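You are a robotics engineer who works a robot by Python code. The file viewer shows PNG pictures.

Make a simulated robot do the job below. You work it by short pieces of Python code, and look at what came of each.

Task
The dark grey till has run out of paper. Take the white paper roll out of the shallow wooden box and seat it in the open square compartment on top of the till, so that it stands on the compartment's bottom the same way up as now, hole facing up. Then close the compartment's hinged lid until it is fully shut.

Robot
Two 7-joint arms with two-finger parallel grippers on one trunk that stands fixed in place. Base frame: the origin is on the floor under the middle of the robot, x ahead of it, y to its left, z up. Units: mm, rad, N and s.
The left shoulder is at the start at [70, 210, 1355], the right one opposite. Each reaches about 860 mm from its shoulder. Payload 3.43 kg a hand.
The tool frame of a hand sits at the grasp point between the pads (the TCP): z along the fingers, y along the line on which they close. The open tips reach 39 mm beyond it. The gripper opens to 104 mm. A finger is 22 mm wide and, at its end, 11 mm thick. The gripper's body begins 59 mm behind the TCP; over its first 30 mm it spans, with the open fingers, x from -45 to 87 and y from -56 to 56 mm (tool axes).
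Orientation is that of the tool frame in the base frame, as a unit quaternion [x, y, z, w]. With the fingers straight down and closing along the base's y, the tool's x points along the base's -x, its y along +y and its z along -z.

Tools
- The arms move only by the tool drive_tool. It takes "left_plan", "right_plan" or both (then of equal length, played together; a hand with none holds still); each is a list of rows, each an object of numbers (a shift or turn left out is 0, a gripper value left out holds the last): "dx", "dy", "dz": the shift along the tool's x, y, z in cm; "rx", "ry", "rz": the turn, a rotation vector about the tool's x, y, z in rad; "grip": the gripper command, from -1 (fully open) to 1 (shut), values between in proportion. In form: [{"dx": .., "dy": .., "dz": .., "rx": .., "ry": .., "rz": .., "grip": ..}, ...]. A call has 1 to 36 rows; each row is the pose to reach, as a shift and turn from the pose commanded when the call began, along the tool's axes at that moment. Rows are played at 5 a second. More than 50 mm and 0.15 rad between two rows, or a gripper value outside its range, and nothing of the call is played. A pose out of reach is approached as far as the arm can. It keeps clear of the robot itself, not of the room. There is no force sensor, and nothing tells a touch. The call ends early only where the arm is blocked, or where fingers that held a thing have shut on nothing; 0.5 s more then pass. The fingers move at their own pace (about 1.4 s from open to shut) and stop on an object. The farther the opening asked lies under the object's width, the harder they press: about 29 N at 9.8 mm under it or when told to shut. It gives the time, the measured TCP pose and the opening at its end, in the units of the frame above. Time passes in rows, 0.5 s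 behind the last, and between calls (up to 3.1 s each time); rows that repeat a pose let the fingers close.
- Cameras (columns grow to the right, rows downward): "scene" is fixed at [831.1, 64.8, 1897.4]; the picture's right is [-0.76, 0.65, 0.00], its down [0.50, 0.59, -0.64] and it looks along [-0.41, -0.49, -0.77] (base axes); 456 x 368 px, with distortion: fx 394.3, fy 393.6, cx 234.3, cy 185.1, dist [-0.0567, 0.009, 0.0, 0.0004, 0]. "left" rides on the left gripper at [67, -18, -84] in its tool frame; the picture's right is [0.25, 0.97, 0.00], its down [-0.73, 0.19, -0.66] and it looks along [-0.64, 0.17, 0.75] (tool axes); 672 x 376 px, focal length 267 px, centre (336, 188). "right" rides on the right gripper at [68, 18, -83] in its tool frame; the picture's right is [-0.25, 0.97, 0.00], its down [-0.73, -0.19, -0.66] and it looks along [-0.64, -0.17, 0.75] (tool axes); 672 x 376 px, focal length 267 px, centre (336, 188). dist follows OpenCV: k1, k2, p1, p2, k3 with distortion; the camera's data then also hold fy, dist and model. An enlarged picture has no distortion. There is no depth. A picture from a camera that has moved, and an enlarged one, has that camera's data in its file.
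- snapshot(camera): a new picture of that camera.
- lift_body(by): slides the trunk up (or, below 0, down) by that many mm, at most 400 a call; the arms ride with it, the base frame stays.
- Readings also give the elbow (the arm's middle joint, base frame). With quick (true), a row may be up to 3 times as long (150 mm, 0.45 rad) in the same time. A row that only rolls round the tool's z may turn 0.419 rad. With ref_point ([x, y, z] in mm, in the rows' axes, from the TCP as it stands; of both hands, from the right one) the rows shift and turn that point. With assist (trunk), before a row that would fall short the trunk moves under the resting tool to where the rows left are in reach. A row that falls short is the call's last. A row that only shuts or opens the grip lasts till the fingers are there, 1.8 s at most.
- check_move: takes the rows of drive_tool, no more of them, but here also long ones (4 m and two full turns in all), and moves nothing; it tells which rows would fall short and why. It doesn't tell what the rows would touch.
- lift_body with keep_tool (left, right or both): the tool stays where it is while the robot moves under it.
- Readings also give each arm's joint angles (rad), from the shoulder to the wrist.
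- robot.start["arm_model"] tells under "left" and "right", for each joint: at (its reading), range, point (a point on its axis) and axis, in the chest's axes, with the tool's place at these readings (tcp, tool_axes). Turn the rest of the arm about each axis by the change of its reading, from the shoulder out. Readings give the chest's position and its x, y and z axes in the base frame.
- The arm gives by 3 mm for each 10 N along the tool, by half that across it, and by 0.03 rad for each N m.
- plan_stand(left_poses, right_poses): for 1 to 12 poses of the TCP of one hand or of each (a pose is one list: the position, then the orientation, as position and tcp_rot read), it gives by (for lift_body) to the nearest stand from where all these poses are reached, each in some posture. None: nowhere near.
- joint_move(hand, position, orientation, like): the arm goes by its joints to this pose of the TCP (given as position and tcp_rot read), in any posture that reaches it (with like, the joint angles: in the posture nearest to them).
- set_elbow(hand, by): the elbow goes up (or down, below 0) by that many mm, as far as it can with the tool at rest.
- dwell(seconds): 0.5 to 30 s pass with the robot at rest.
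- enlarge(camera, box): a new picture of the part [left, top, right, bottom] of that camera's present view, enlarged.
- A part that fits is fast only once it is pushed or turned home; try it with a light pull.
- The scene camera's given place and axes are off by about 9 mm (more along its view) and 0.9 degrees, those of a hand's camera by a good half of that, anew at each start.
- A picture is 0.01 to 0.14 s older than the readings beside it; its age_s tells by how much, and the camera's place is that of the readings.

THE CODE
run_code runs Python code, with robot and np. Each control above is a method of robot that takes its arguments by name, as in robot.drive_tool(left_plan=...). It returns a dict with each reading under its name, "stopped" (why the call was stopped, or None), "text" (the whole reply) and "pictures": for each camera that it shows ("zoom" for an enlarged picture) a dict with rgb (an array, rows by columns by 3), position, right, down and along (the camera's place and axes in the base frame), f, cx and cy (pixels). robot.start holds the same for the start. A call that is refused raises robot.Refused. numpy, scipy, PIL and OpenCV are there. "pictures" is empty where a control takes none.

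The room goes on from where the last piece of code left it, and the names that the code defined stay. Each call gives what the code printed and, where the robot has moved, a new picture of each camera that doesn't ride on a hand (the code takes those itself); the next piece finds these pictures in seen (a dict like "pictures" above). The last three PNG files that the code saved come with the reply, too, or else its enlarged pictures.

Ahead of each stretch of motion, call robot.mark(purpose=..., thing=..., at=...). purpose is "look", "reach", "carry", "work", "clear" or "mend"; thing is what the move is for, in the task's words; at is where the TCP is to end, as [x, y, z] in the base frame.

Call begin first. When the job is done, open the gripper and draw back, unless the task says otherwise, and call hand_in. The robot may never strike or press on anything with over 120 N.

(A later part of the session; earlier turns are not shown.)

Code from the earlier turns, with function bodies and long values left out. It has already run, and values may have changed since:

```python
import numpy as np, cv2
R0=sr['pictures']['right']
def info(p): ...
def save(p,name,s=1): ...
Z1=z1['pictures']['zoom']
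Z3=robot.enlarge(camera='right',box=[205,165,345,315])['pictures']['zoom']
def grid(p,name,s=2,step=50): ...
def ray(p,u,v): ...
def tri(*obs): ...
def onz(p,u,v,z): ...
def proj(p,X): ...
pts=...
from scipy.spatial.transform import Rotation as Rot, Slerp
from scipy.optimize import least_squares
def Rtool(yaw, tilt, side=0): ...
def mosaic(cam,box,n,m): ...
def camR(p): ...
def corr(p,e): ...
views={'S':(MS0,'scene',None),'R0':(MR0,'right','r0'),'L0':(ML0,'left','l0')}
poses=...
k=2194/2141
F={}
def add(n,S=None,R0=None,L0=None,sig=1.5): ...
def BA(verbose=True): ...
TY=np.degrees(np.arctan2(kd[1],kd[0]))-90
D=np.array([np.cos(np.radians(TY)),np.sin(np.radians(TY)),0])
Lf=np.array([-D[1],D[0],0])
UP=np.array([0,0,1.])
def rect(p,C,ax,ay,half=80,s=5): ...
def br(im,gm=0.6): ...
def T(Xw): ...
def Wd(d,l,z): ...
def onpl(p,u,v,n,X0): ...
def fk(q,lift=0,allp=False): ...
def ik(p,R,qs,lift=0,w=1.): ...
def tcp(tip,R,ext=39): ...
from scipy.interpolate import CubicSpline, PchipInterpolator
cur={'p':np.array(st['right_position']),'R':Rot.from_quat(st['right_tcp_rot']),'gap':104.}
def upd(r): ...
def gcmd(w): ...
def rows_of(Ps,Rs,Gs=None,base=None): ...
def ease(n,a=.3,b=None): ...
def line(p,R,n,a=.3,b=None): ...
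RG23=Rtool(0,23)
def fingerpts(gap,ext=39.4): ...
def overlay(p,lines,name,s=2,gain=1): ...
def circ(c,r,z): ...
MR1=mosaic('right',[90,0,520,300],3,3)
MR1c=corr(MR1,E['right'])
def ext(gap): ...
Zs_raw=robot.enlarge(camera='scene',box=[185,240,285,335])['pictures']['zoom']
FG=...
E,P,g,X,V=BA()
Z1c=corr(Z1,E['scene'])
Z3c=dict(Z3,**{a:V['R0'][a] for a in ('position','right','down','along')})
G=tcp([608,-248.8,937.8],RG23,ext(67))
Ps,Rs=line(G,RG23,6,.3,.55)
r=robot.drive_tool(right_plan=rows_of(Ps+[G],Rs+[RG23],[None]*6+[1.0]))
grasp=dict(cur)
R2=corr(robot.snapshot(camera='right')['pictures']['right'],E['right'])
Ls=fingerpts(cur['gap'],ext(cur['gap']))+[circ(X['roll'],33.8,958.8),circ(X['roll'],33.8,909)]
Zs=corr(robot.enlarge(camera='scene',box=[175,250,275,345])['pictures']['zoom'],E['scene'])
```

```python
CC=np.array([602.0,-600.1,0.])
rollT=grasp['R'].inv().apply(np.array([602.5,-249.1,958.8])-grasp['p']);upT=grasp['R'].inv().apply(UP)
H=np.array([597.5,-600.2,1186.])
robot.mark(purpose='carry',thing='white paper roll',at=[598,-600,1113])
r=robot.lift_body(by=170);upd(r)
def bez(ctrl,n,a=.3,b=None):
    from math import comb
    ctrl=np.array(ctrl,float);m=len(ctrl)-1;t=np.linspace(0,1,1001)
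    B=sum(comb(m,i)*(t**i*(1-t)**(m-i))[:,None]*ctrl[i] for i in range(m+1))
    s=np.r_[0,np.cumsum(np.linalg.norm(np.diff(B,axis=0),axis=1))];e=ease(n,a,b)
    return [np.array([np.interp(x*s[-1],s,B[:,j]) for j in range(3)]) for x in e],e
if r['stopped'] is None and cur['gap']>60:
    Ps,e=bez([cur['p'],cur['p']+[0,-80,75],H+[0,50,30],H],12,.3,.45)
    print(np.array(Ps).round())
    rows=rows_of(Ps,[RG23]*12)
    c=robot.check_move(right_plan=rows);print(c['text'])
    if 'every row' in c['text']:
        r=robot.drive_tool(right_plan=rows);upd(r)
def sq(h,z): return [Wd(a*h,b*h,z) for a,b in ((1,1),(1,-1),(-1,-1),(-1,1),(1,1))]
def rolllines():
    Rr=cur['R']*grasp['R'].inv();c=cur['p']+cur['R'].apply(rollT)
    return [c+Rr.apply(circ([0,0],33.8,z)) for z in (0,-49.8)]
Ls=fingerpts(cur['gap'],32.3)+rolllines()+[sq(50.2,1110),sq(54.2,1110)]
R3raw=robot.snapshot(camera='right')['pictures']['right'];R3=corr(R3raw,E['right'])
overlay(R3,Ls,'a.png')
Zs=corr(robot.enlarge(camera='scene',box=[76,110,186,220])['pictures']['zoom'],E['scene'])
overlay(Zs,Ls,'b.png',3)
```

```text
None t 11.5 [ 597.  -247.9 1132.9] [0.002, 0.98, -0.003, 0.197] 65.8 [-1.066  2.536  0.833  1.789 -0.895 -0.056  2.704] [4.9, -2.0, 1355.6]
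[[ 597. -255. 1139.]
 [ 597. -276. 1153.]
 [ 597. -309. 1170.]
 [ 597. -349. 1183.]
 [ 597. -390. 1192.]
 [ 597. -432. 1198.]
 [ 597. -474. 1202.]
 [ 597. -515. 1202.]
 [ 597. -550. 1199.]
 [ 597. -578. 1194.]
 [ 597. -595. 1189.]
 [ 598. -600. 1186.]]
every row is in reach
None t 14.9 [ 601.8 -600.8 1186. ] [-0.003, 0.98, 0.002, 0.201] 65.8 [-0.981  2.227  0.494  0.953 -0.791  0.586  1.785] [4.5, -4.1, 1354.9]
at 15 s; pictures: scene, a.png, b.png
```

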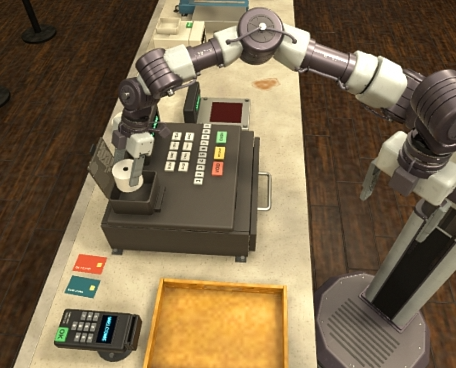

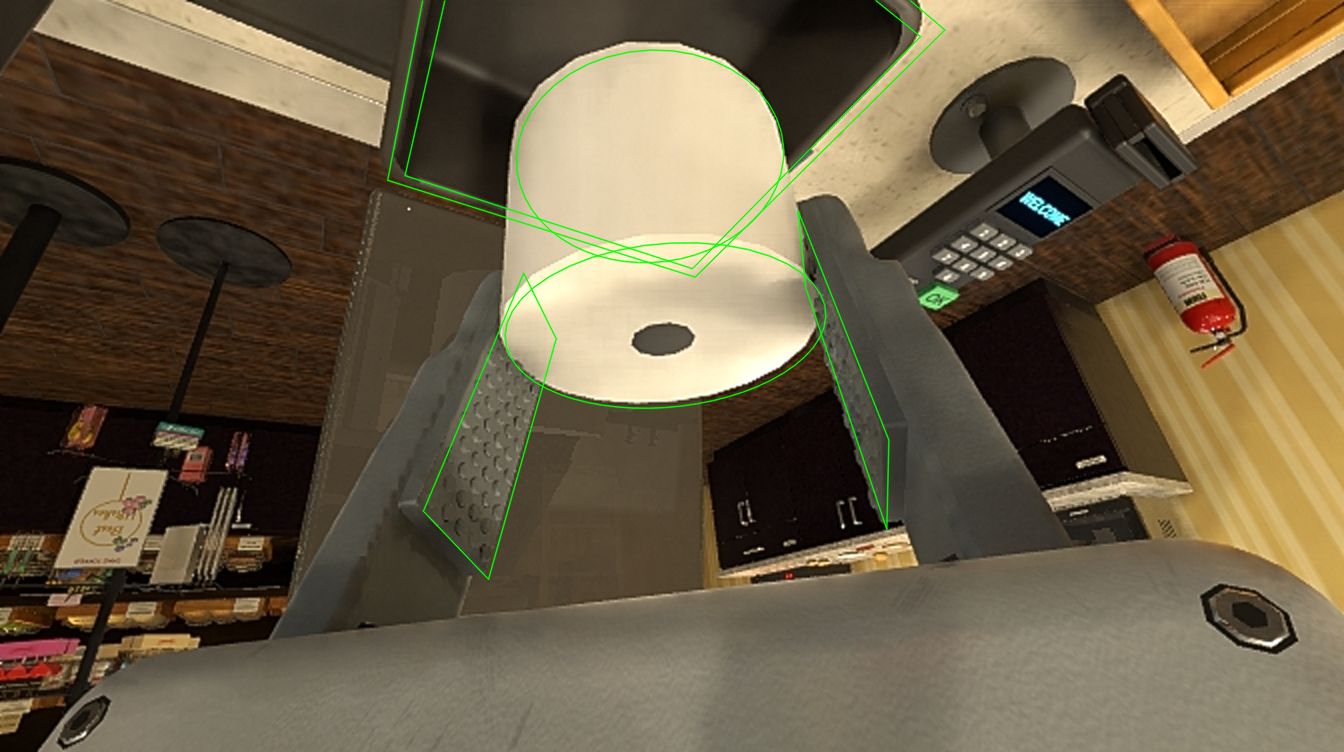

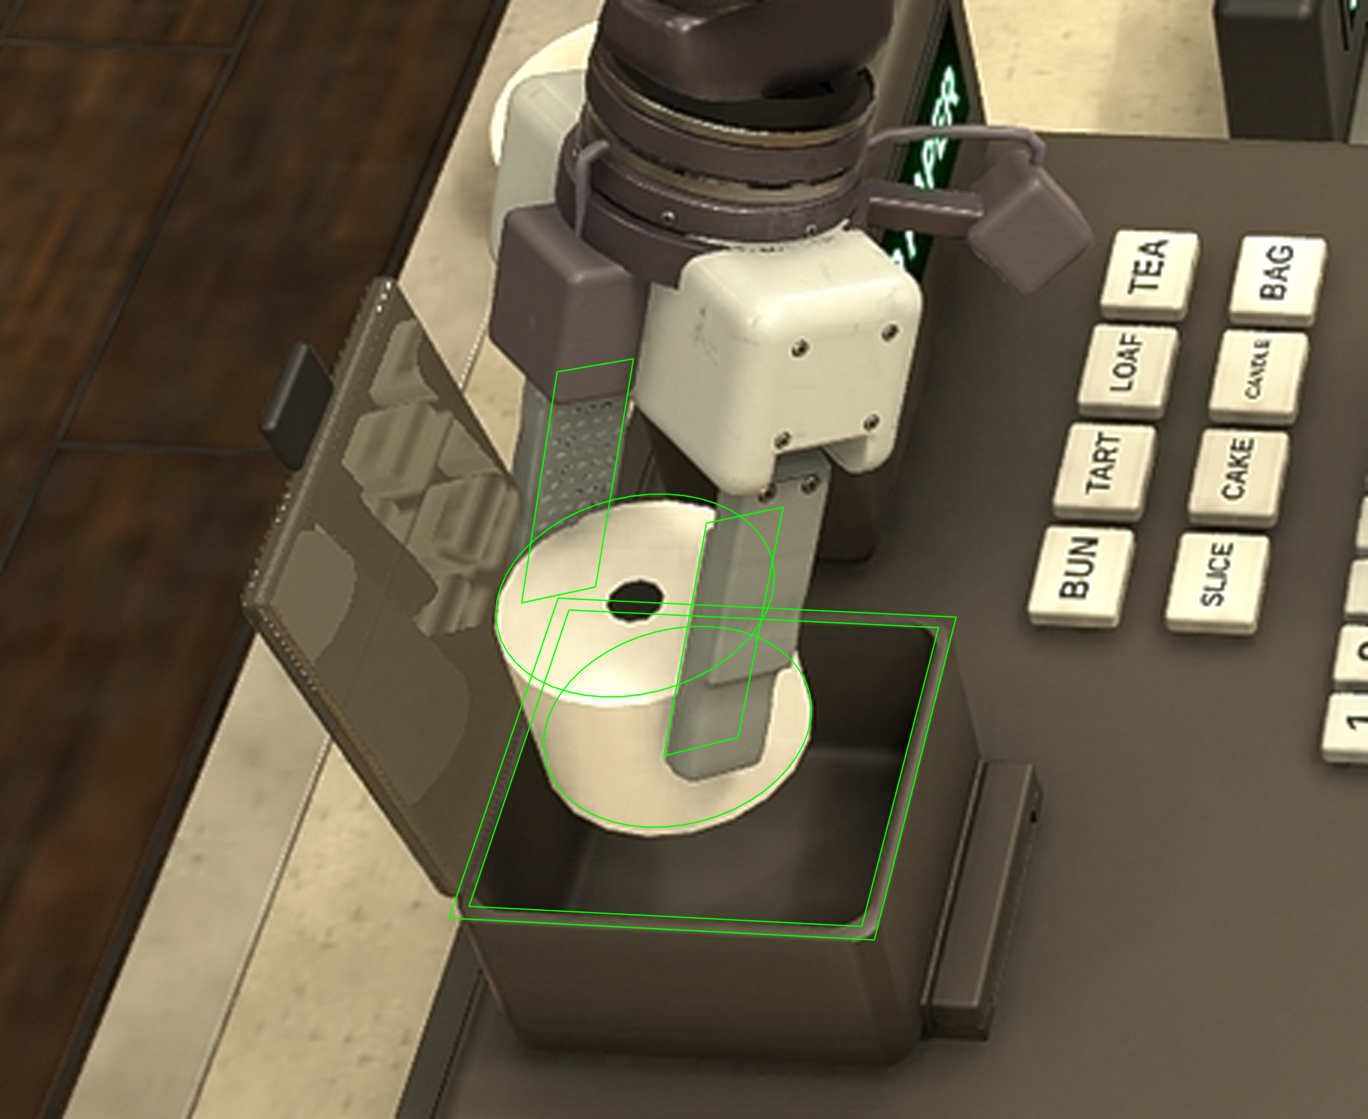

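```python
def mount(p,t,R): return R.inv().apply(p['position']-t),R.inv()*Rot.from_matrix(camR(p))
m0=mount(R0,poses['r0'][0],poses['r0'][1]);m3=mount(R3raw,cur['p'],cur['R'])
print(m0[0],m3[0],m0[1].as_rotvec(),m3[1].as_rotvec())
print('grasp mount',mount(R2,grasp['p'],grasp['R'])[0],mount(R3,cur['p'],cur['R'])[0])
def tcp_from_cam(p):
    R=Rot.from_matrix(camR(p))*m0[1].inv();return p['position']-R.apply(m0[0]),R
a,b=tcp_from_cam(R3raw);print(a,b.as_quat())
print('hole',tri((R3,663/2,339/2),(Zs,635/3,600.5/3)))
print('hole at grasp',tri((R2,663/2,339/2),(V['S'],905.5*k,1390.5*k)))
MR3=mosaic('right',[150,0,620,190],3,2);MR3c=corr(MR3,E['right'])
Zs6raw=robot.enlarge(camera='scene',box=[100,155,175,215])['pictures']['zoom'];Zs6=corr(Zs6raw,E['scene'])
C=CC+[0,0,1110]
a=rect(V['S'],C,-Lf,-D);b=rect(MR3c,C,-Lf,-D)
save(np.clip(np.hstack([a,b])*1.8,0,255).astype(np.uint8),'a.png');save(br(MR3['rgb'],.7),'b.png')
```

```text
[ 67.964  17.902 -83.064] [ 69.61   17.275 -82.301] [-0.503 -0.653  1.741] [-0.502 -0.65   1.737]
grasp mount [ 66.068  19.609 -84.329] [ 67.202  19.534 -83.223]
[ 600.591 -601.123 1184.54 ] [-0.005  0.98   0.001  0.2  ]
hole (array([ 607.512, -601.292, 1176.663]), [0.2, 0.2])
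hole at grasp (array([ 602.518, -249.541,  958.123]), [0.3, 0.3])
at 15 s; pictures: a.png, b.png
```

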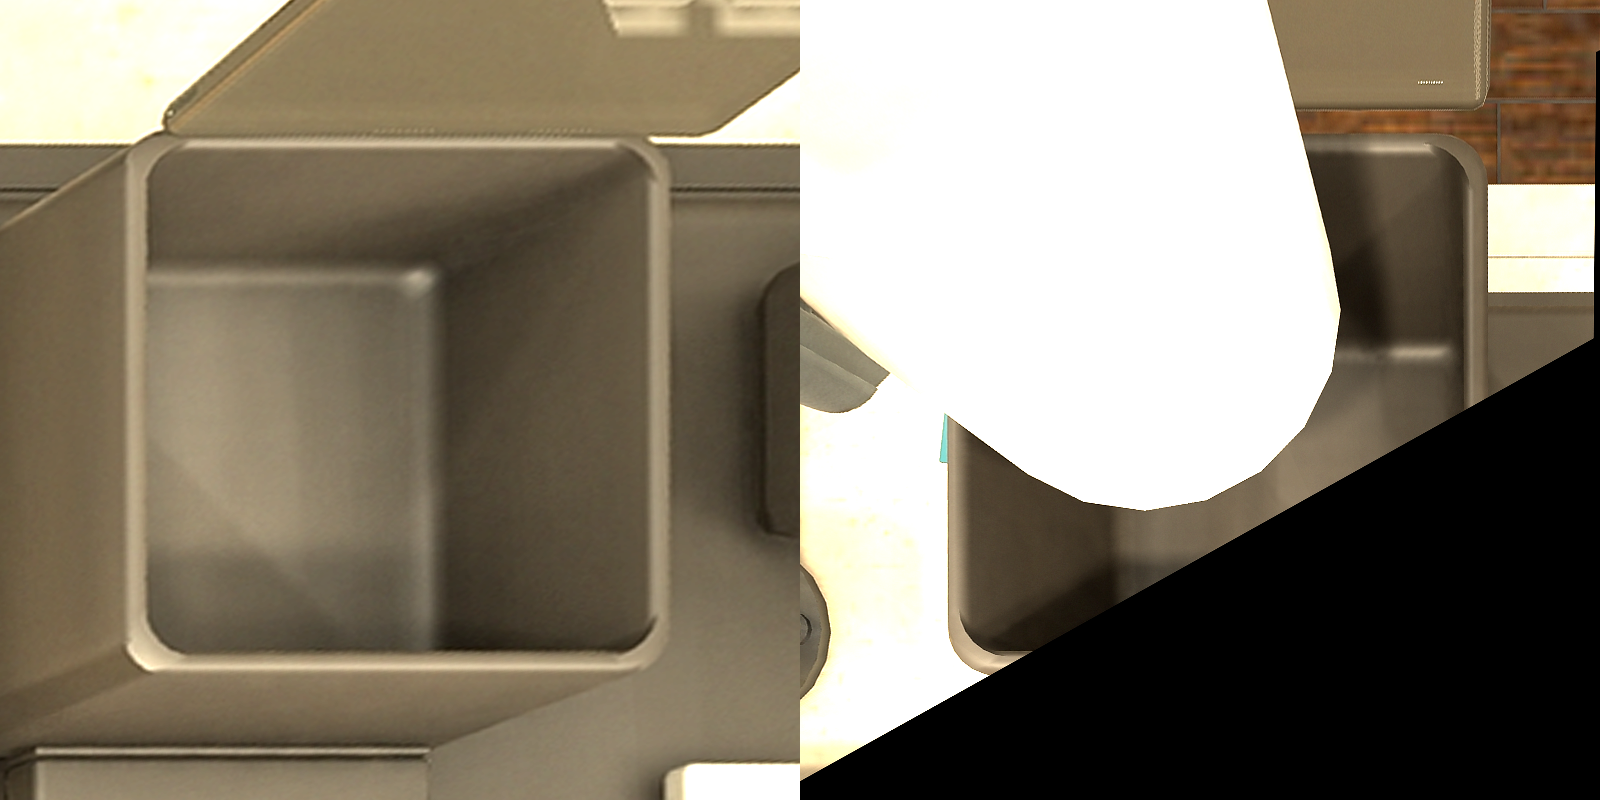

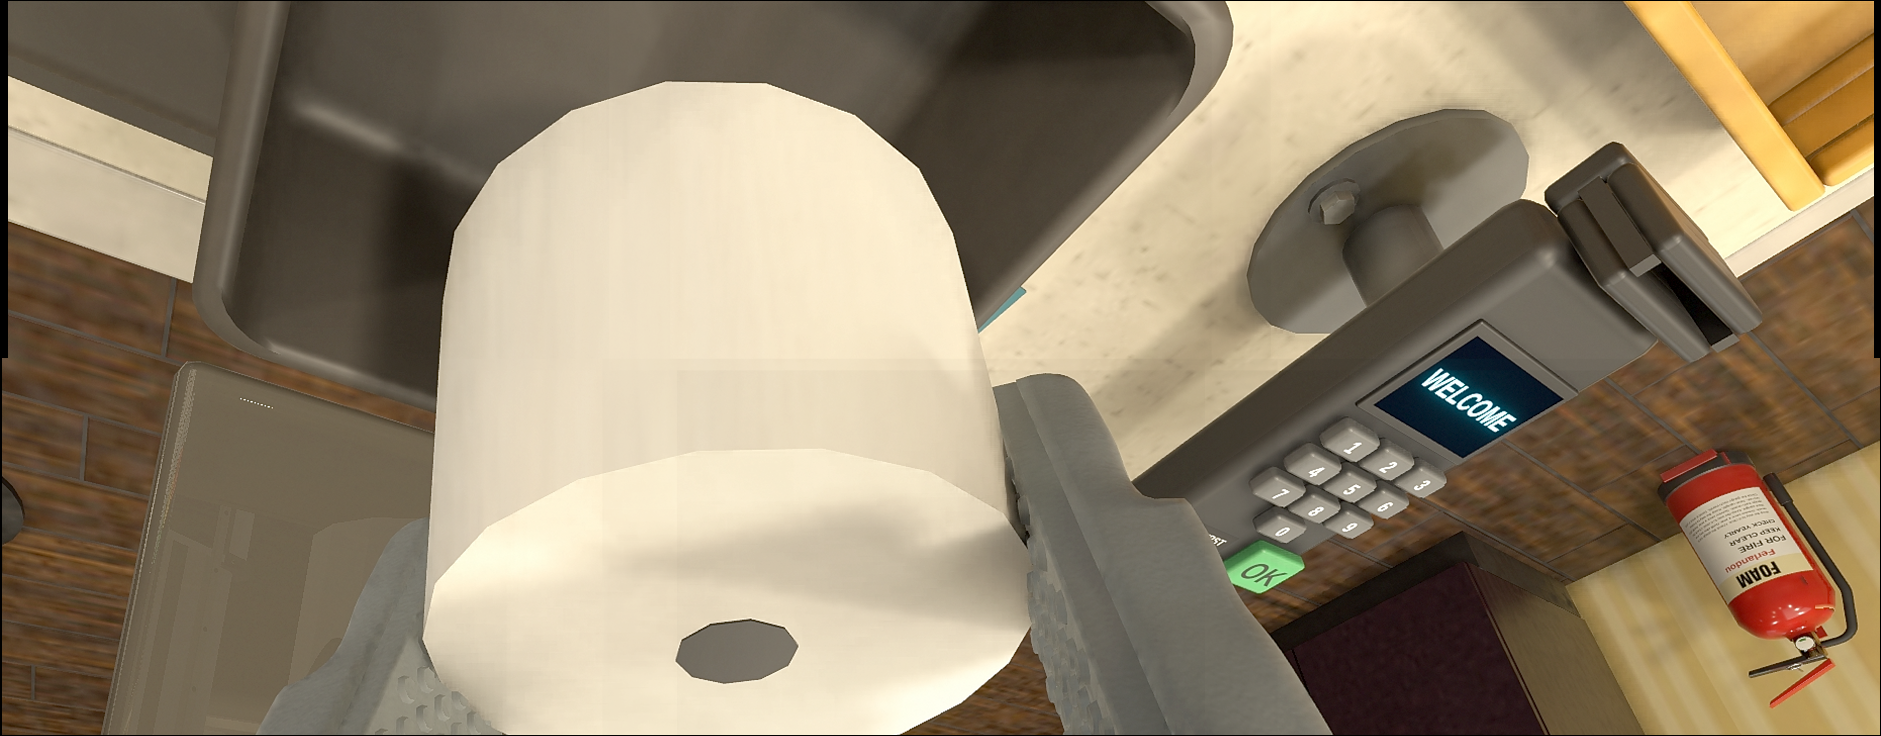

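```python
print(MR3['position'],R3raw['position'],MR3['along'],R3raw['along'])
holeC=camR(R2).T@(np.array([602.518,-249.541,958.123])-R2['position']);print(holeC,proj(MR3c,MR3c['position']+camR(MR3c)@holeC))
print('hole by hand cam',T(MR3c['position']+camR(MR3c)@holeC))
def rp(x,y): return proj(MR3c,C-Lf*((x-800)/5-80)-D*(y/5-80))
edges=[(rp(948,480),1,54.2),(rp(948,620),1,54.2),(rp(1488,200),1,-54.2),(rp(1488,285),1,-54.2),(rp(1330,135),0,53.8),(rp(1420,135),0,53.8),(rp(1015,652),0,-50.3)]
mk=[('t5',1351,488),('t0',1282,531),('t3',1423,482),('cg4',1025,291)]
def f(e):
    q=corr(MR3c,e[:6]);r=list(e[:6]/[2.5,2.5,2.5,.007,.007,.007])+[e[6]/1.5]
    for n,u,v in mk: r+=list((proj(q,X[n])-[u,v])/2.5)
    for uv,ax,val in edges: r.append((T(onz(q,*uv,1110))[ax]-val)/.5)
    h=q['position']+camR(q)@(holeC*(1+e[6]/np.linalg.norm(holeC)));r+=list((proj(Zs,h)*3-[635,600.5])/2)
    return np.array(r)
print(f(np.zeros(7)))
s=least_squares(f,np.zeros(7),x_scale=[1,1,1,.003,.003,.003,1]);print(s.x,s.fun)
q3=corr(MR3c,s.x[:6]);h3=q3['position']+camR(q3)@(holeC*(1+s.x[6]/np.linalg.norm(holeC)));print(h3,T(h3),h3-CC)
print('roll axis',camR(q3)@camR(R2).T@UP)
```

```text
[ 505.3 -584.3 1234.3] [ 505.3 -584.3 1234.3] [ 0.882 -0.158 -0.444] [ 0.882 -0.158 -0.444]
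[ -1.693  -8.224 116.629] [739.079 649.182]
hole by hand cam [   3.756    2.541 1177.363]
[  0.      0.      0.      0.      0.      0.      0.      3.057   2.494   2.459   2.272   1.39    3.361 -54.8    51.558  -7.593  -7.596  -6.789
  -6.789  -1.603  -1.602  -0.213   1.564  -1.951]
[ 10.589 -10.666  -5.184  -0.074  -0.024  -0.047   5.02 ] [  4.236  -4.266  -2.074 -10.55   -3.49   -6.769   3.346  10.969  -7.37    8.827  -8.926  10.395  -5.429 -46.932  30.794  -2.163  -5.991  -1.615
  -1.211   8.218   8.196  -6.396   8.403   8.814]
[ 607.351 -593.49  1176.354] [  -0.877    8.459 1176.354] [   5.351    6.61  1176.354]
roll axis [-0.065  0.063  0.996]
at 15 s; pictures: none, as the robot has not moved
```

```python
print(proj(MR3c,X['cg3']))
mk[3]=('cg3',1025,291)
s=least_squares(f,np.zeros(7),x_scale=[1,1,1,.003,.003,.003,1]);print(s.x,s.fun)
q3=corr(MR3c,s.x[:6]);h3=q3['position']+camR(q3)@(holeC*(1+s.x[6]/np.linalg.norm(holeC)));print(h3,T(h3),h3-CC)
print('roll axis',camR(q3)@camR(R2).T@UP)
# floor height: the fillet along the back wall and the right wall
for nm,p,uv in (('R3',q3,(350,128)),('S',Z1c,(592/3,725/3)),('R0',Z3c,(665/2,308/2))):
    print(nm,T(onpl(p,*uv,D,Wd(49,0,0))))
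print(T(onpl(Z1c,760/3,645/3,Lf,Wd(0,-49.5,0))))
print('till top',T(onpl(Z1c,700/3,957/3,Lf,Wd(0,54.2,0))))
```

```text
[1033.715  296.147]
[ 2.15   1.076  1.357 -0.001  0.002  0.003 -0.682] [ 0.86   0.431  0.543 -0.176  0.245  0.454 -0.455  0.517 -0.105 -0.01  -0.129 -1.107  0.688  0.519 -0.395  0.216  0.252 -0.496 -0.498 -0.021 -0.161
  0.611  0.295  0.542]
[ 608.113 -598.972 1178.407] [   3.534    5.114 1178.407] [   6.113    1.128 1178.407]
roll axis [-0.007 -0.009  1.   ]
R3 [  49.     -35.921 1055.33 ]
S [  49.     -20.302 1054.247]
R0 [  49.       0.564 1056.589]
[   8.321  -49.5   1056.64 ]
till top [   1.654   54.2   1053.676]
at 15 s; pictures: none, as the robot has not moved
```

```python
p0=cur['p'].copy();Gt=p0+[-5.6,-1.1,-74];Rt=Rot.from_rotvec([-0.007,0.006,0])*cur['R']
robot.mark(purpose='carry',thing='white paper roll',at=[float(x) for x in Gt])
Ps,e=bez([p0,p0+[-5.6,-1.1,-15],Gt+[0,0,35],Gt],8,.25,.6)
sl_=Slerp([0,1],Rot.concatenate([cur['R'],Rt]))
r=robot.drive_tool(right_plan=rows_of(Ps,[sl_(min(1,2*x)) for x in e]));upd(r);print(Gt)
R4raw=robot.snapshot(camera='right')['pictures']['right'];R4=corr(R4raw,E['right']);print(tcp_from_cam(R4raw)[0])
Ls=[circ(CC,33.8,1105.4),sq(50.2,1110),sq(54.2,1110)]
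overlay(R4,Ls,'a.png')
Zs4=corr(robot.enlarge(camera='scene',box=[96,145,176,215])['pictures']['zoom'],E['scene'])
overlay(Zs4,Ls[:1],'b.png',3,1.2)
```

```text
None t 16.8 [ 592.4 -601.1 1112.6] [-0.004, 0.98, -0.001, 0.197] 65.8 [-1.121  2.168  0.543  1.016 -0.67   0.478  1.826] [4.4, -4.1, 1355.0]
[ 596.2 -601.9 1112. ]
[ 592.815 -601.352 1113.306]
at 17 s; pictures: scene, a.png, b.png
```

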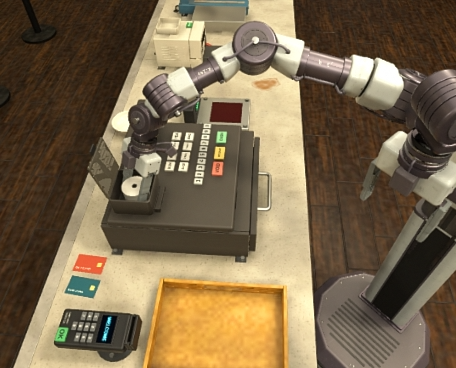

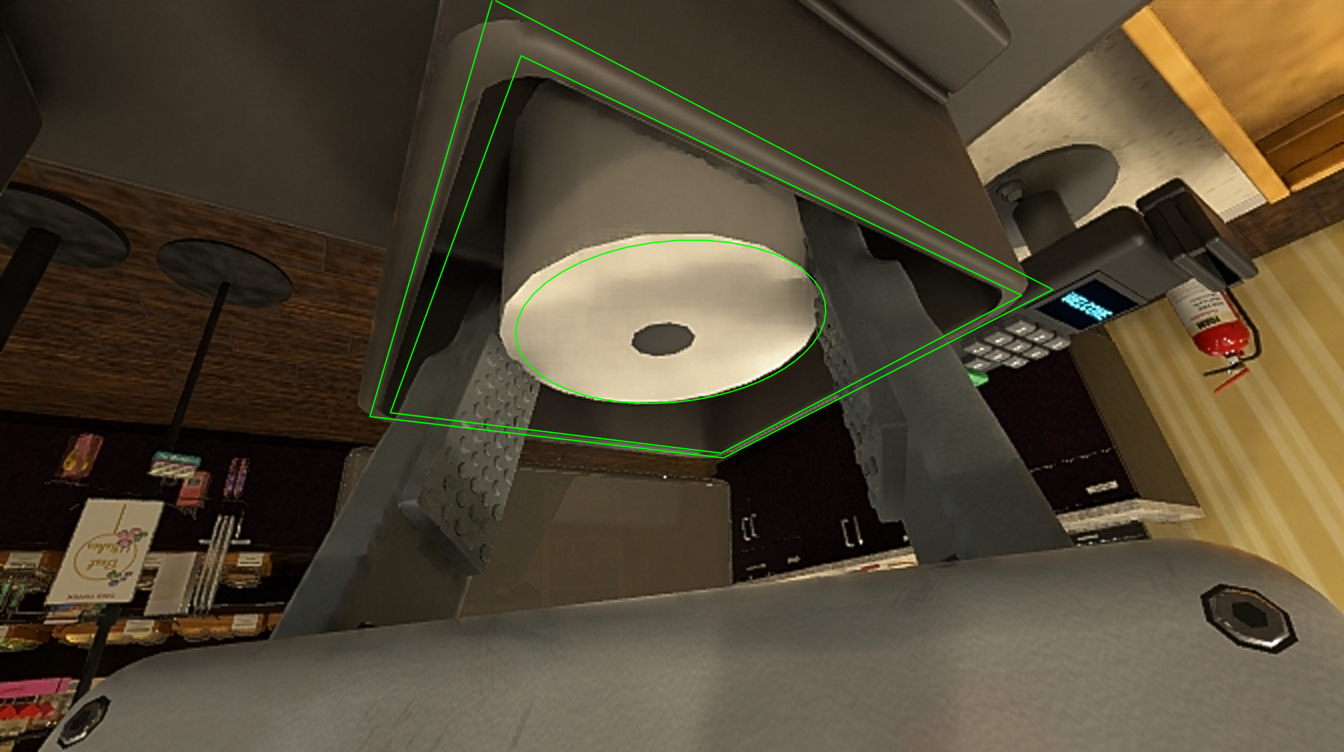

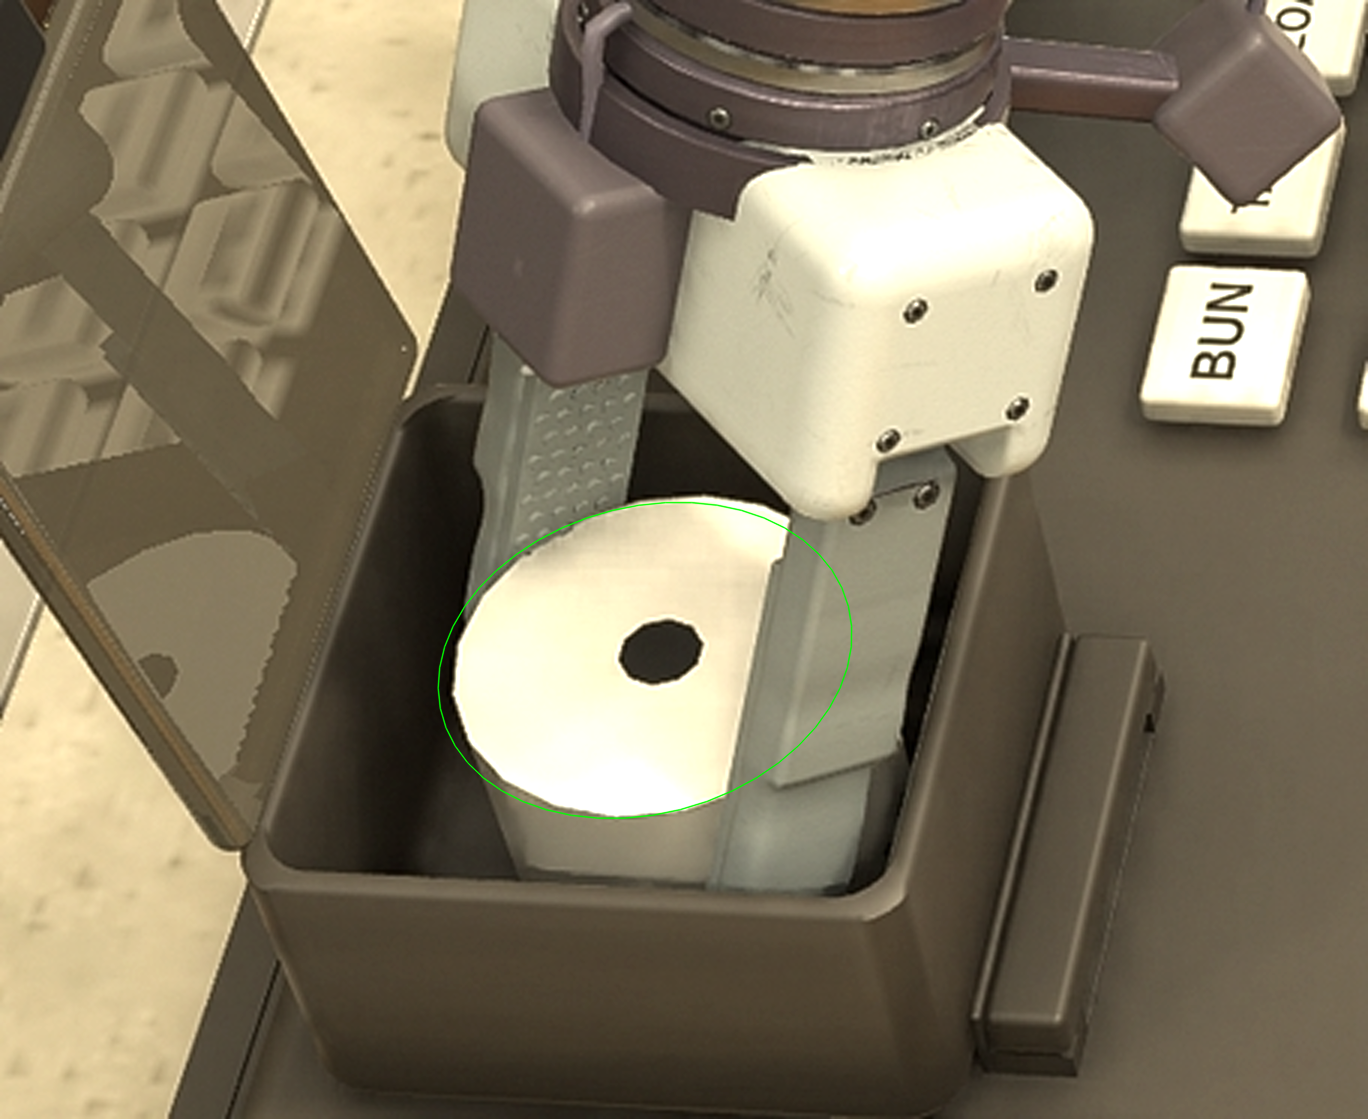

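```python
MR4=mosaic('right',[170,0,640,260],3,2);MR4c=corr(MR4,E['right'])
q4=corr(MR4c,s.x[:6])
print(T(tri((corr(R4,s.x[:6]),663/2,339/2),(Zs4,661/3,651/3))[0]),T(q4['position']+camR(q4)@holeC))
b=rect(q4,C,-Lf,-D)
for v in (129,149,651,671):
    b[v,::4]=(0,255,0);b[::4,v]=(0,255,0)
save(br(b,.7),'a.png');save(br(MR4['rgb'],.7),'b.png')
```

```text
[  -2.259   -0.714 1107.012] [  -1.313   -0.273 1106.771]
at 17 s; pictures: a.png, b.png
```

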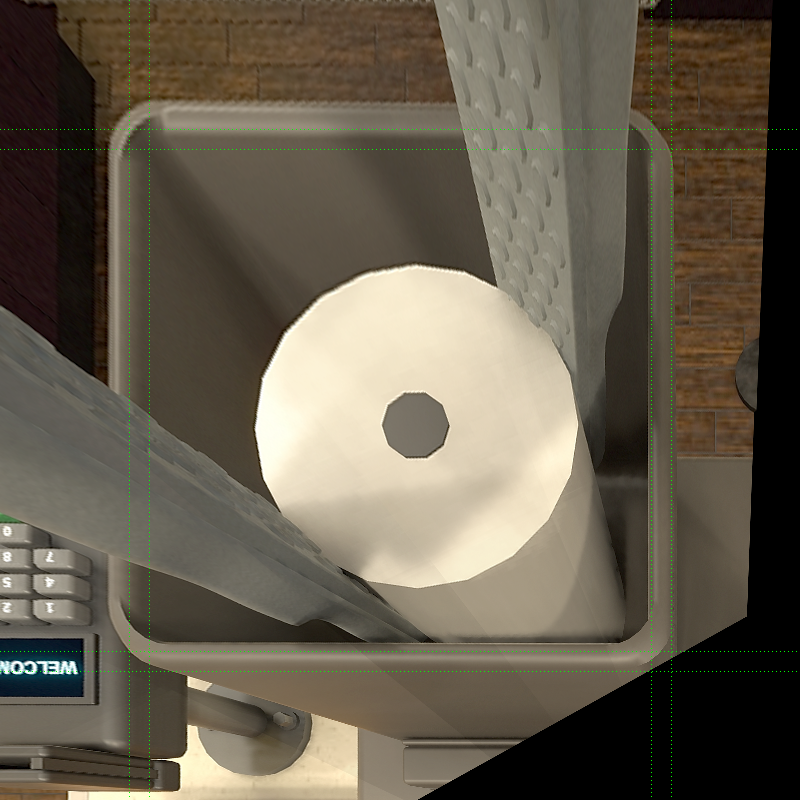

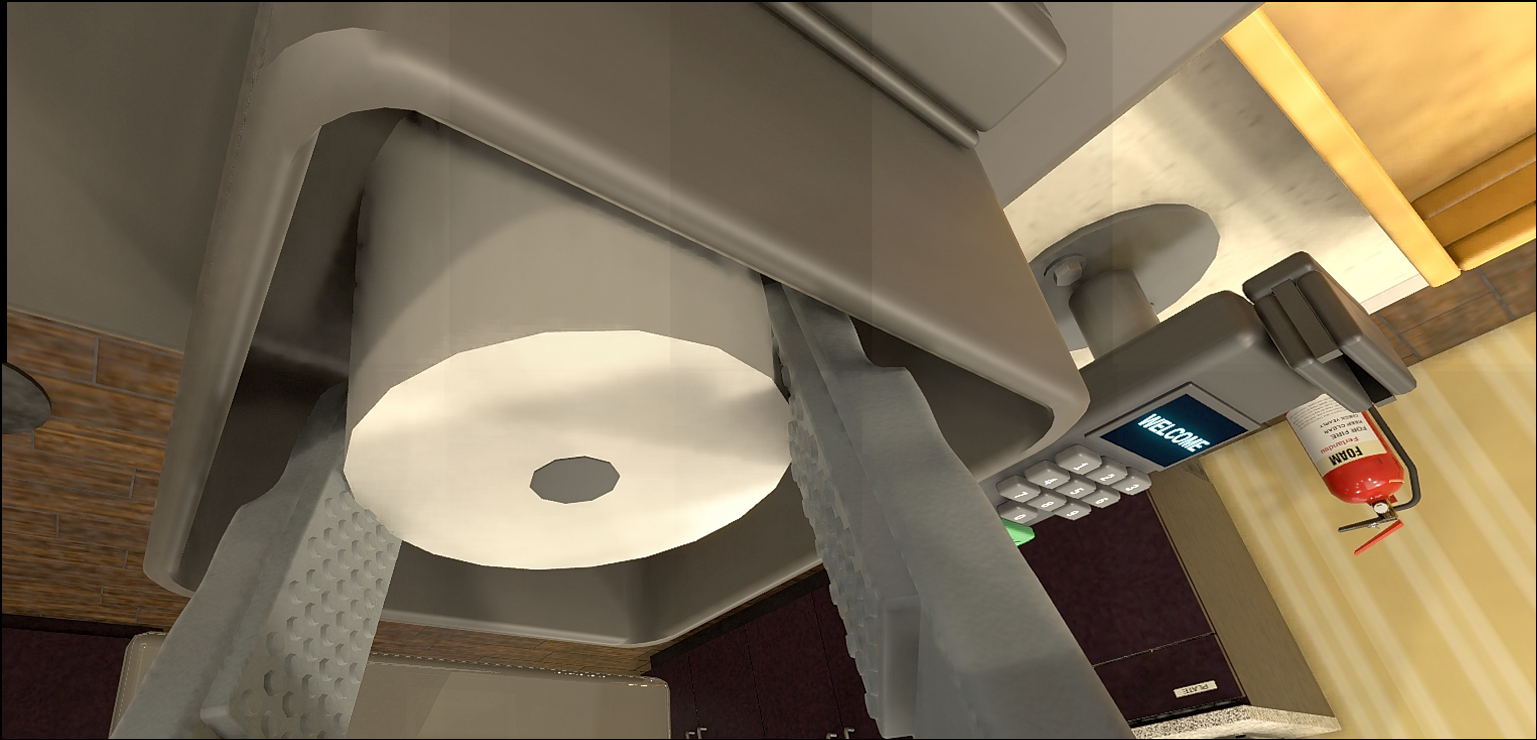

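```python
Gt=cur['p']+[2.0,0.3,-1.8]
robot.mark(purpose='carry',thing='white paper roll',at=[float(x) for x in Gt])
r=robot.drive_tool(right_plan=rows_of([Gt,Gt],[cur['R']]*2,[None,gcmd(74)]));upd(r)
R5raw=robot.snapshot(camera='right')['pictures']['right'];R5=corr(R5raw,E['right']);print(tcp_from_cam(R5raw)[0])
save(br(R5['rgb'],.8),'a.png',2)
Zs5=corr(robot.enlarge(camera='scene',box=[96,145,176,215])['pictures']['zoom'],E['scene'])
overlay(Zs5,Ls[:1],'b.png',3,1.2)
```

```text
None t 17.8 [ 596.2 -599.9 1112.2] [-0.004, 0.98, 0.0, 0.197] 73.9 [-1.136  2.176  0.545  0.997 -0.663  0.492  1.827] [4.1, -4.0, 1354.9]
[ 596.027 -600.832 1111.687]
at 18 s; pictures: scene, a.png, b.png
```

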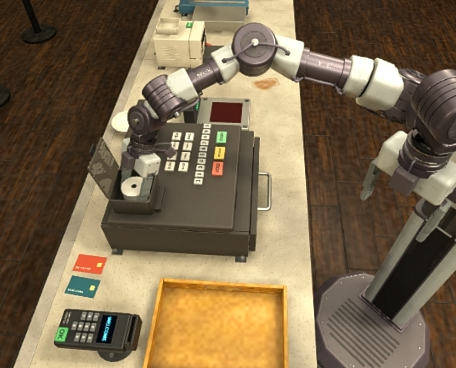

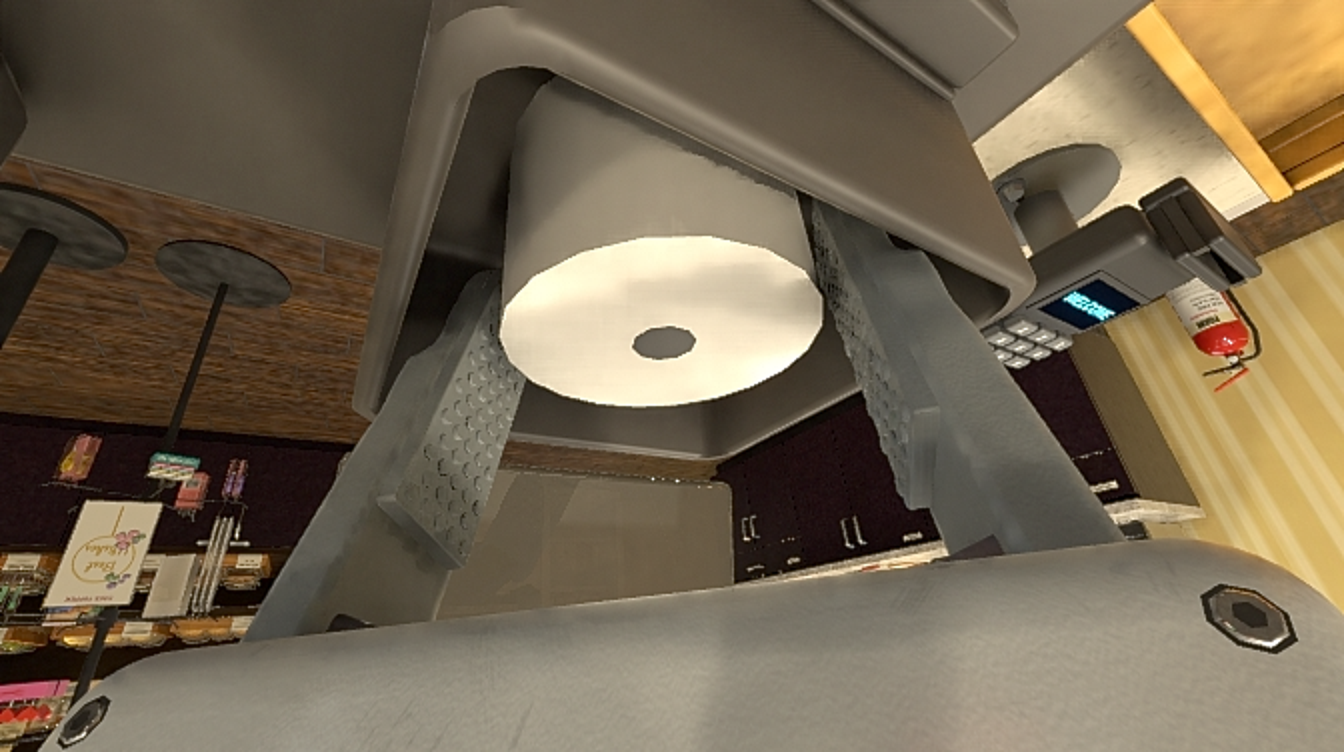

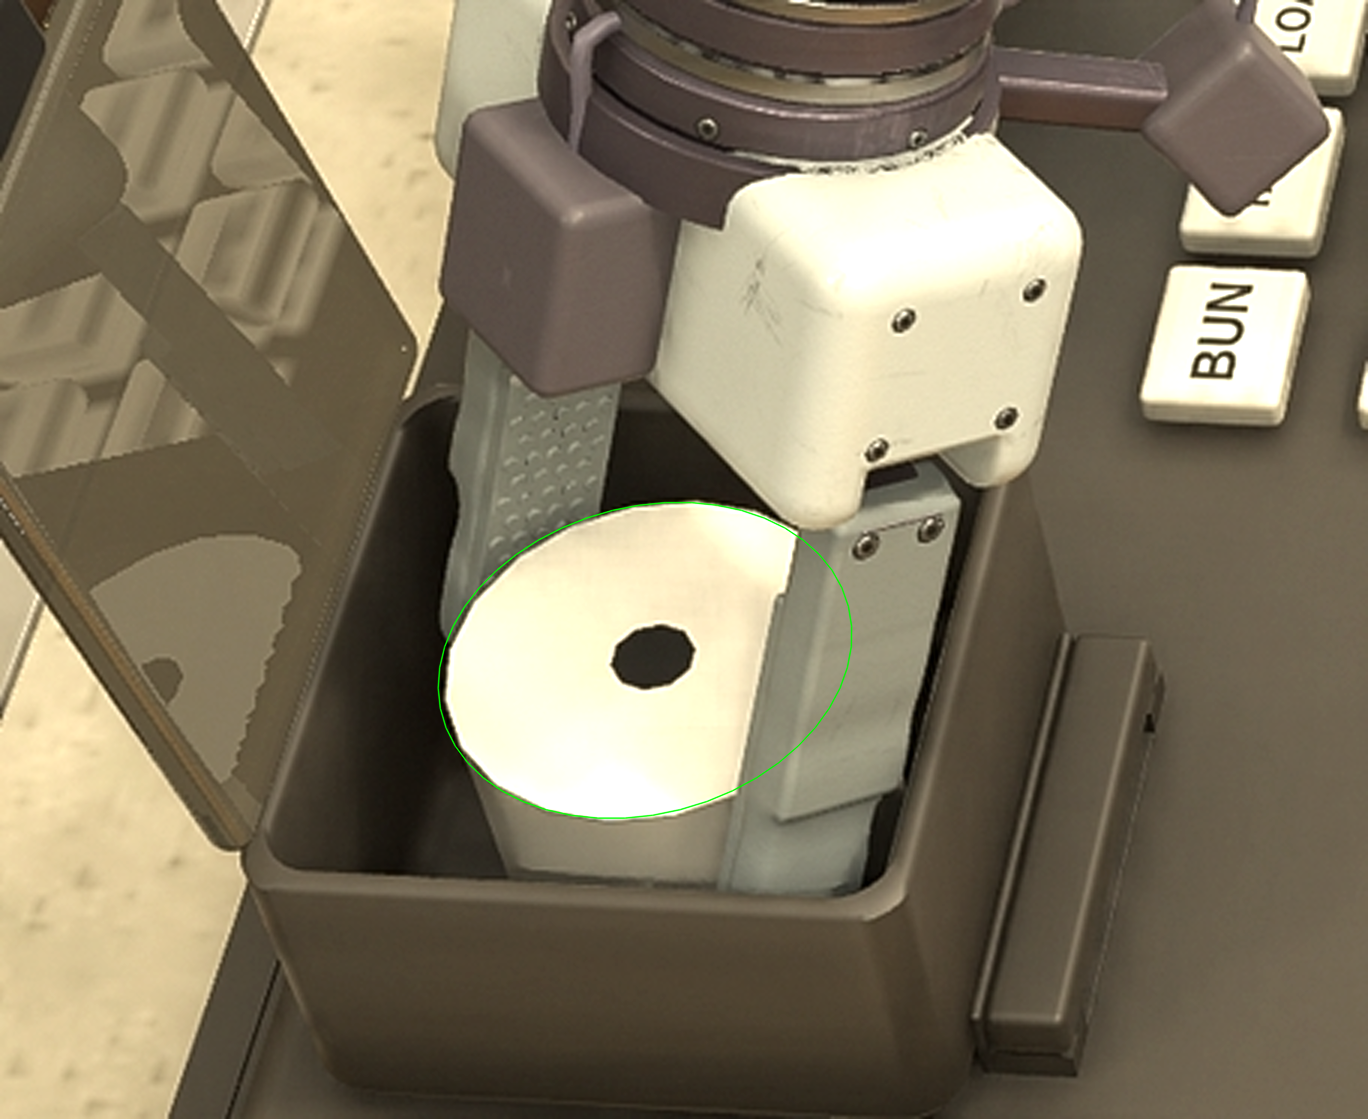

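```python
a,b=tcp_from_cam(R5raw);cur['p']=(cur['p']+a)/2
EX=32.5
RL=Rtool(TY,39)
tip0=T(cur['p']+cur['R'].apply([0,0,EX]));print(tip0)
kt=[0,1,3,7,10,12,14,15]
kp=np.array([tip0,tip0+[0,0,7],tip0+[-1,-1,45],[6,0,1212],[44,0,1252],[75,0,1253],[95,0,1232],[98,0,1226]])
sp=PchipInterpolator(kt,kp)
n=15;tips=[sp(i) for i in range(1,n+1)]
sl_=Slerp([0,1],Rot.concatenate([cur['R'],RL]));er=np.r_[np.zeros(3),ease(9,.25,.3),np.ones(3)]
Rs=[sl_(min(1,x)) for x in er];Ps=[tcp(Wd(*t_),R,EX) for t_,R in zip(tips,Rs)]
Gs=[None]*4+[gcmd(48)]*11
def boxpts(x0,x1,y0,y1,z0,z1,st_=3):
    return np.stack(np.meshgrid(*[np.linspace(a,b,int(abs(b-a)/st_)+2) for a,b in ((x0,x1),(y0,y1),(z0,z1))]),-1).reshape(-1,3)
def hand(gap):
    h=gap/2
    return np.vstack([boxpts(-11,11,s_*h,s_*(h+14),-59,EX) for s_ in (1,-1)]+[boxpts(-25,25,-56,56,-105,-55,5),boxpts(-45,-20,-15,15,-100,-65,5),boxpts(50,90,0,36,-105,-65,6),boxpts(-40,40,-40,40,-200,-100,8)])
from scipy.spatial import cKDTree
HG=np.array([55.,0,1117])
def lidpts(ang):
    u=np.array([-np.cos(np.radians(ang)),0,np.sin(np.radians(ang))]);w=np.array([u[2],0,-u[0]])
    B=np.vstack([boxpts(1,112,-54.5,54.5,-6.5,-2.3,2),boxpts(112,127,-14,14,-6,-2,2)])
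    return HG+B[:,:1]*u+B[:,1:2]*[0,1,0]+B[:,2:]*w
tr=cKDTree(lidpts(100))
for i,(p,R) in enumerate(zip(Ps,Rs)):
    print(i+1,tips[i].round(),[round(tr.query(T(p+R.apply(hand(gp))))[0].min(),1) for gp in (74,48)],round((R*(Rs[i-1] if i else cur['R']).inv()).magnitude(),3))
rows=rows_of(Ps,Rs,Gs)
# the closing sweep
zh=T(CC+RL.apply([0,0,1]));xh=T(CC+RL.apply([1,0,0]))
def sweep_tip(ang,s_=18):
    u=np.array([-np.cos(np.radians(ang)),0,np.sin(np.radians(ang))]);w=np.array([u[2],0,-u[0]])
    Pe=HG+111.3*u-2.3*w
    corner=Pe+s_*zh if ang>51 else Pe-s_*u
    return corner-11*xh
print([sweep_tip(a).round() for a in (100,90,70,50,30,10,0)])
P2=[tcp(Wd(*sweep_tip(a)),RL,EX) for a in (100,90,70,50,30,10,0)]
print(robot.check_move(right_plan=rows_of(Ps+P2,Rs+[RL]*7))['text'])
```

```text
[   4.877    4.558 1081.968]
1 [   5.    5. 1089.] [np.float64(7.9), np.float64(16.7)] 0.0
2 [   4.    4. 1105.] [np.float64(3.6), np.float64(12.5)] 0.0
3 [   4.    4. 1127.] [np.float64(3.6), np.float64(12.7)] 0.0
4 [   4.    3. 1148.] [np.float64(8.4), np.float64(17.1)] 0.039
5 [   4.    1. 1171.] [np.float64(15.2), np.float64(23.0)] 0.099
6 [   5.    0. 1193.] [np.float64(22.6), np.float64(29.3)] 0.116
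7 [   6.    0. 1212.] [np.float64(29.6), np.float64(35.0)] 0.116
8 [  13.    0. 1229.] [np.float64(30.6), np.float64(34.7)] 0.116
9 [  28.    0. 1245.] [np.float64(31.1), np.float64(31.0)] 0.116
10 [  44.    0. 1252.] [np.float64(30.4), np.float64(23.9)] 0.114
11 [  60.    0. 1253.] [np.float64(23.3), np.float64(17.2)] 0.088
12 [  75.    0. 1253.] [np.float64(17.7), np.float64(11.3)] 0.033
13 [  87.    0. 1244.] [np.float64(11.5), np.float64(10.0)] 0.0
14 [  95.    0. 1232.] [np.float64(9.5), np.float64(9.5)] 0.0
15 [  98.    0. 1226.] [np.float64(8.0), np.float64(8.0)] 0.0
[array([  92.,   -0., 1220.]), array([  73.,   -0., 1221.]), array([  35.,   -0., 1214.]), array([   2.,   -0., 1194.]), array([ -18.,   -0., 1169.]), array([ -29.,   -0., 1138.]), array([ -30.,   -0., 1122.])]
every row is in reach
at 18 s; pictures: scene
```

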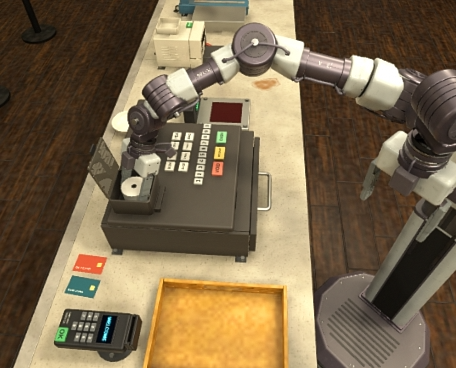

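```python
kp=np.array([tip0,tip0+[-.7,-.7,7],tip0+[-5,-4.5,45],[6,0,1212],[44,0,1253],[75,0,1255],[96,0,1233],[99,0,1227]])
sp=PchipInterpolator(kt,kp);tips=[sp(i) for i in range(1,n+1)]
Ps=[tcp(Wd(*t_),R,EX) for t_,R in zip(tips,Rs)]
rows=rows_of(Ps,Rs,[None]*4+[gcmd(50)]*11)
c=robot.check_move(right_plan=rows);print(c['text'])
if 'every row' in c['text']:
    robot.mark(purpose='reach',thing="compartment's hinged lid",at=[float(x) for x in Ps[-1]])
    r=robot.drive_tool(right_plan=rows);upd(r);print(Ps[-1],T(cur['p']+cur['R'].apply([0,0,EX])))
def lidline(ang,off=-2.3):
    u=np.array([-np.cos(np.radians(ang)),0,np.sin(np.radians(ang))]);w=np.array([u[2],0,-u[0]])
    return [Wd(*(HG+a*u+np.array([0,b,0])+off*w)) for a,b in ((1,54.2),(111.3,54.2),(111.3,-54.2),(1,-54.2),(1,54.2))]
R6raw=robot.snapshot(camera='right')['pictures']['right'];R6=corr(R6raw,E['right']);a,b=tcp_from_cam(R6raw);print(a)
Ls=fingerpts(cur['gap'],EX)+[lidline(100,-6.5)]
overlay(R6,Ls,'a.png')
Zs6=corr(robot.enlarge(camera='scene',box=[60,100,180,215])['pictures']['zoom'],E['scene'])
overlay(Zs6,Ls,'b.png',3,1.2)
```

```text
every row is in reach
None t 21.3 [ 654.7 -657.3 1251.9] [0.359, 0.871, -0.128, 0.311] 50.0 [-1.058  2.372  0.593  0.754 -0.883  0.192  2.45 ] [4.4, -3.7, 1355.0]
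[ 657.633 -655.55  1252.257] [  98.287   -3.261 1226.747]
[ 654.696 -659.612 1252.637]
at 21 s; pictures: scene, a.png, b.png
```

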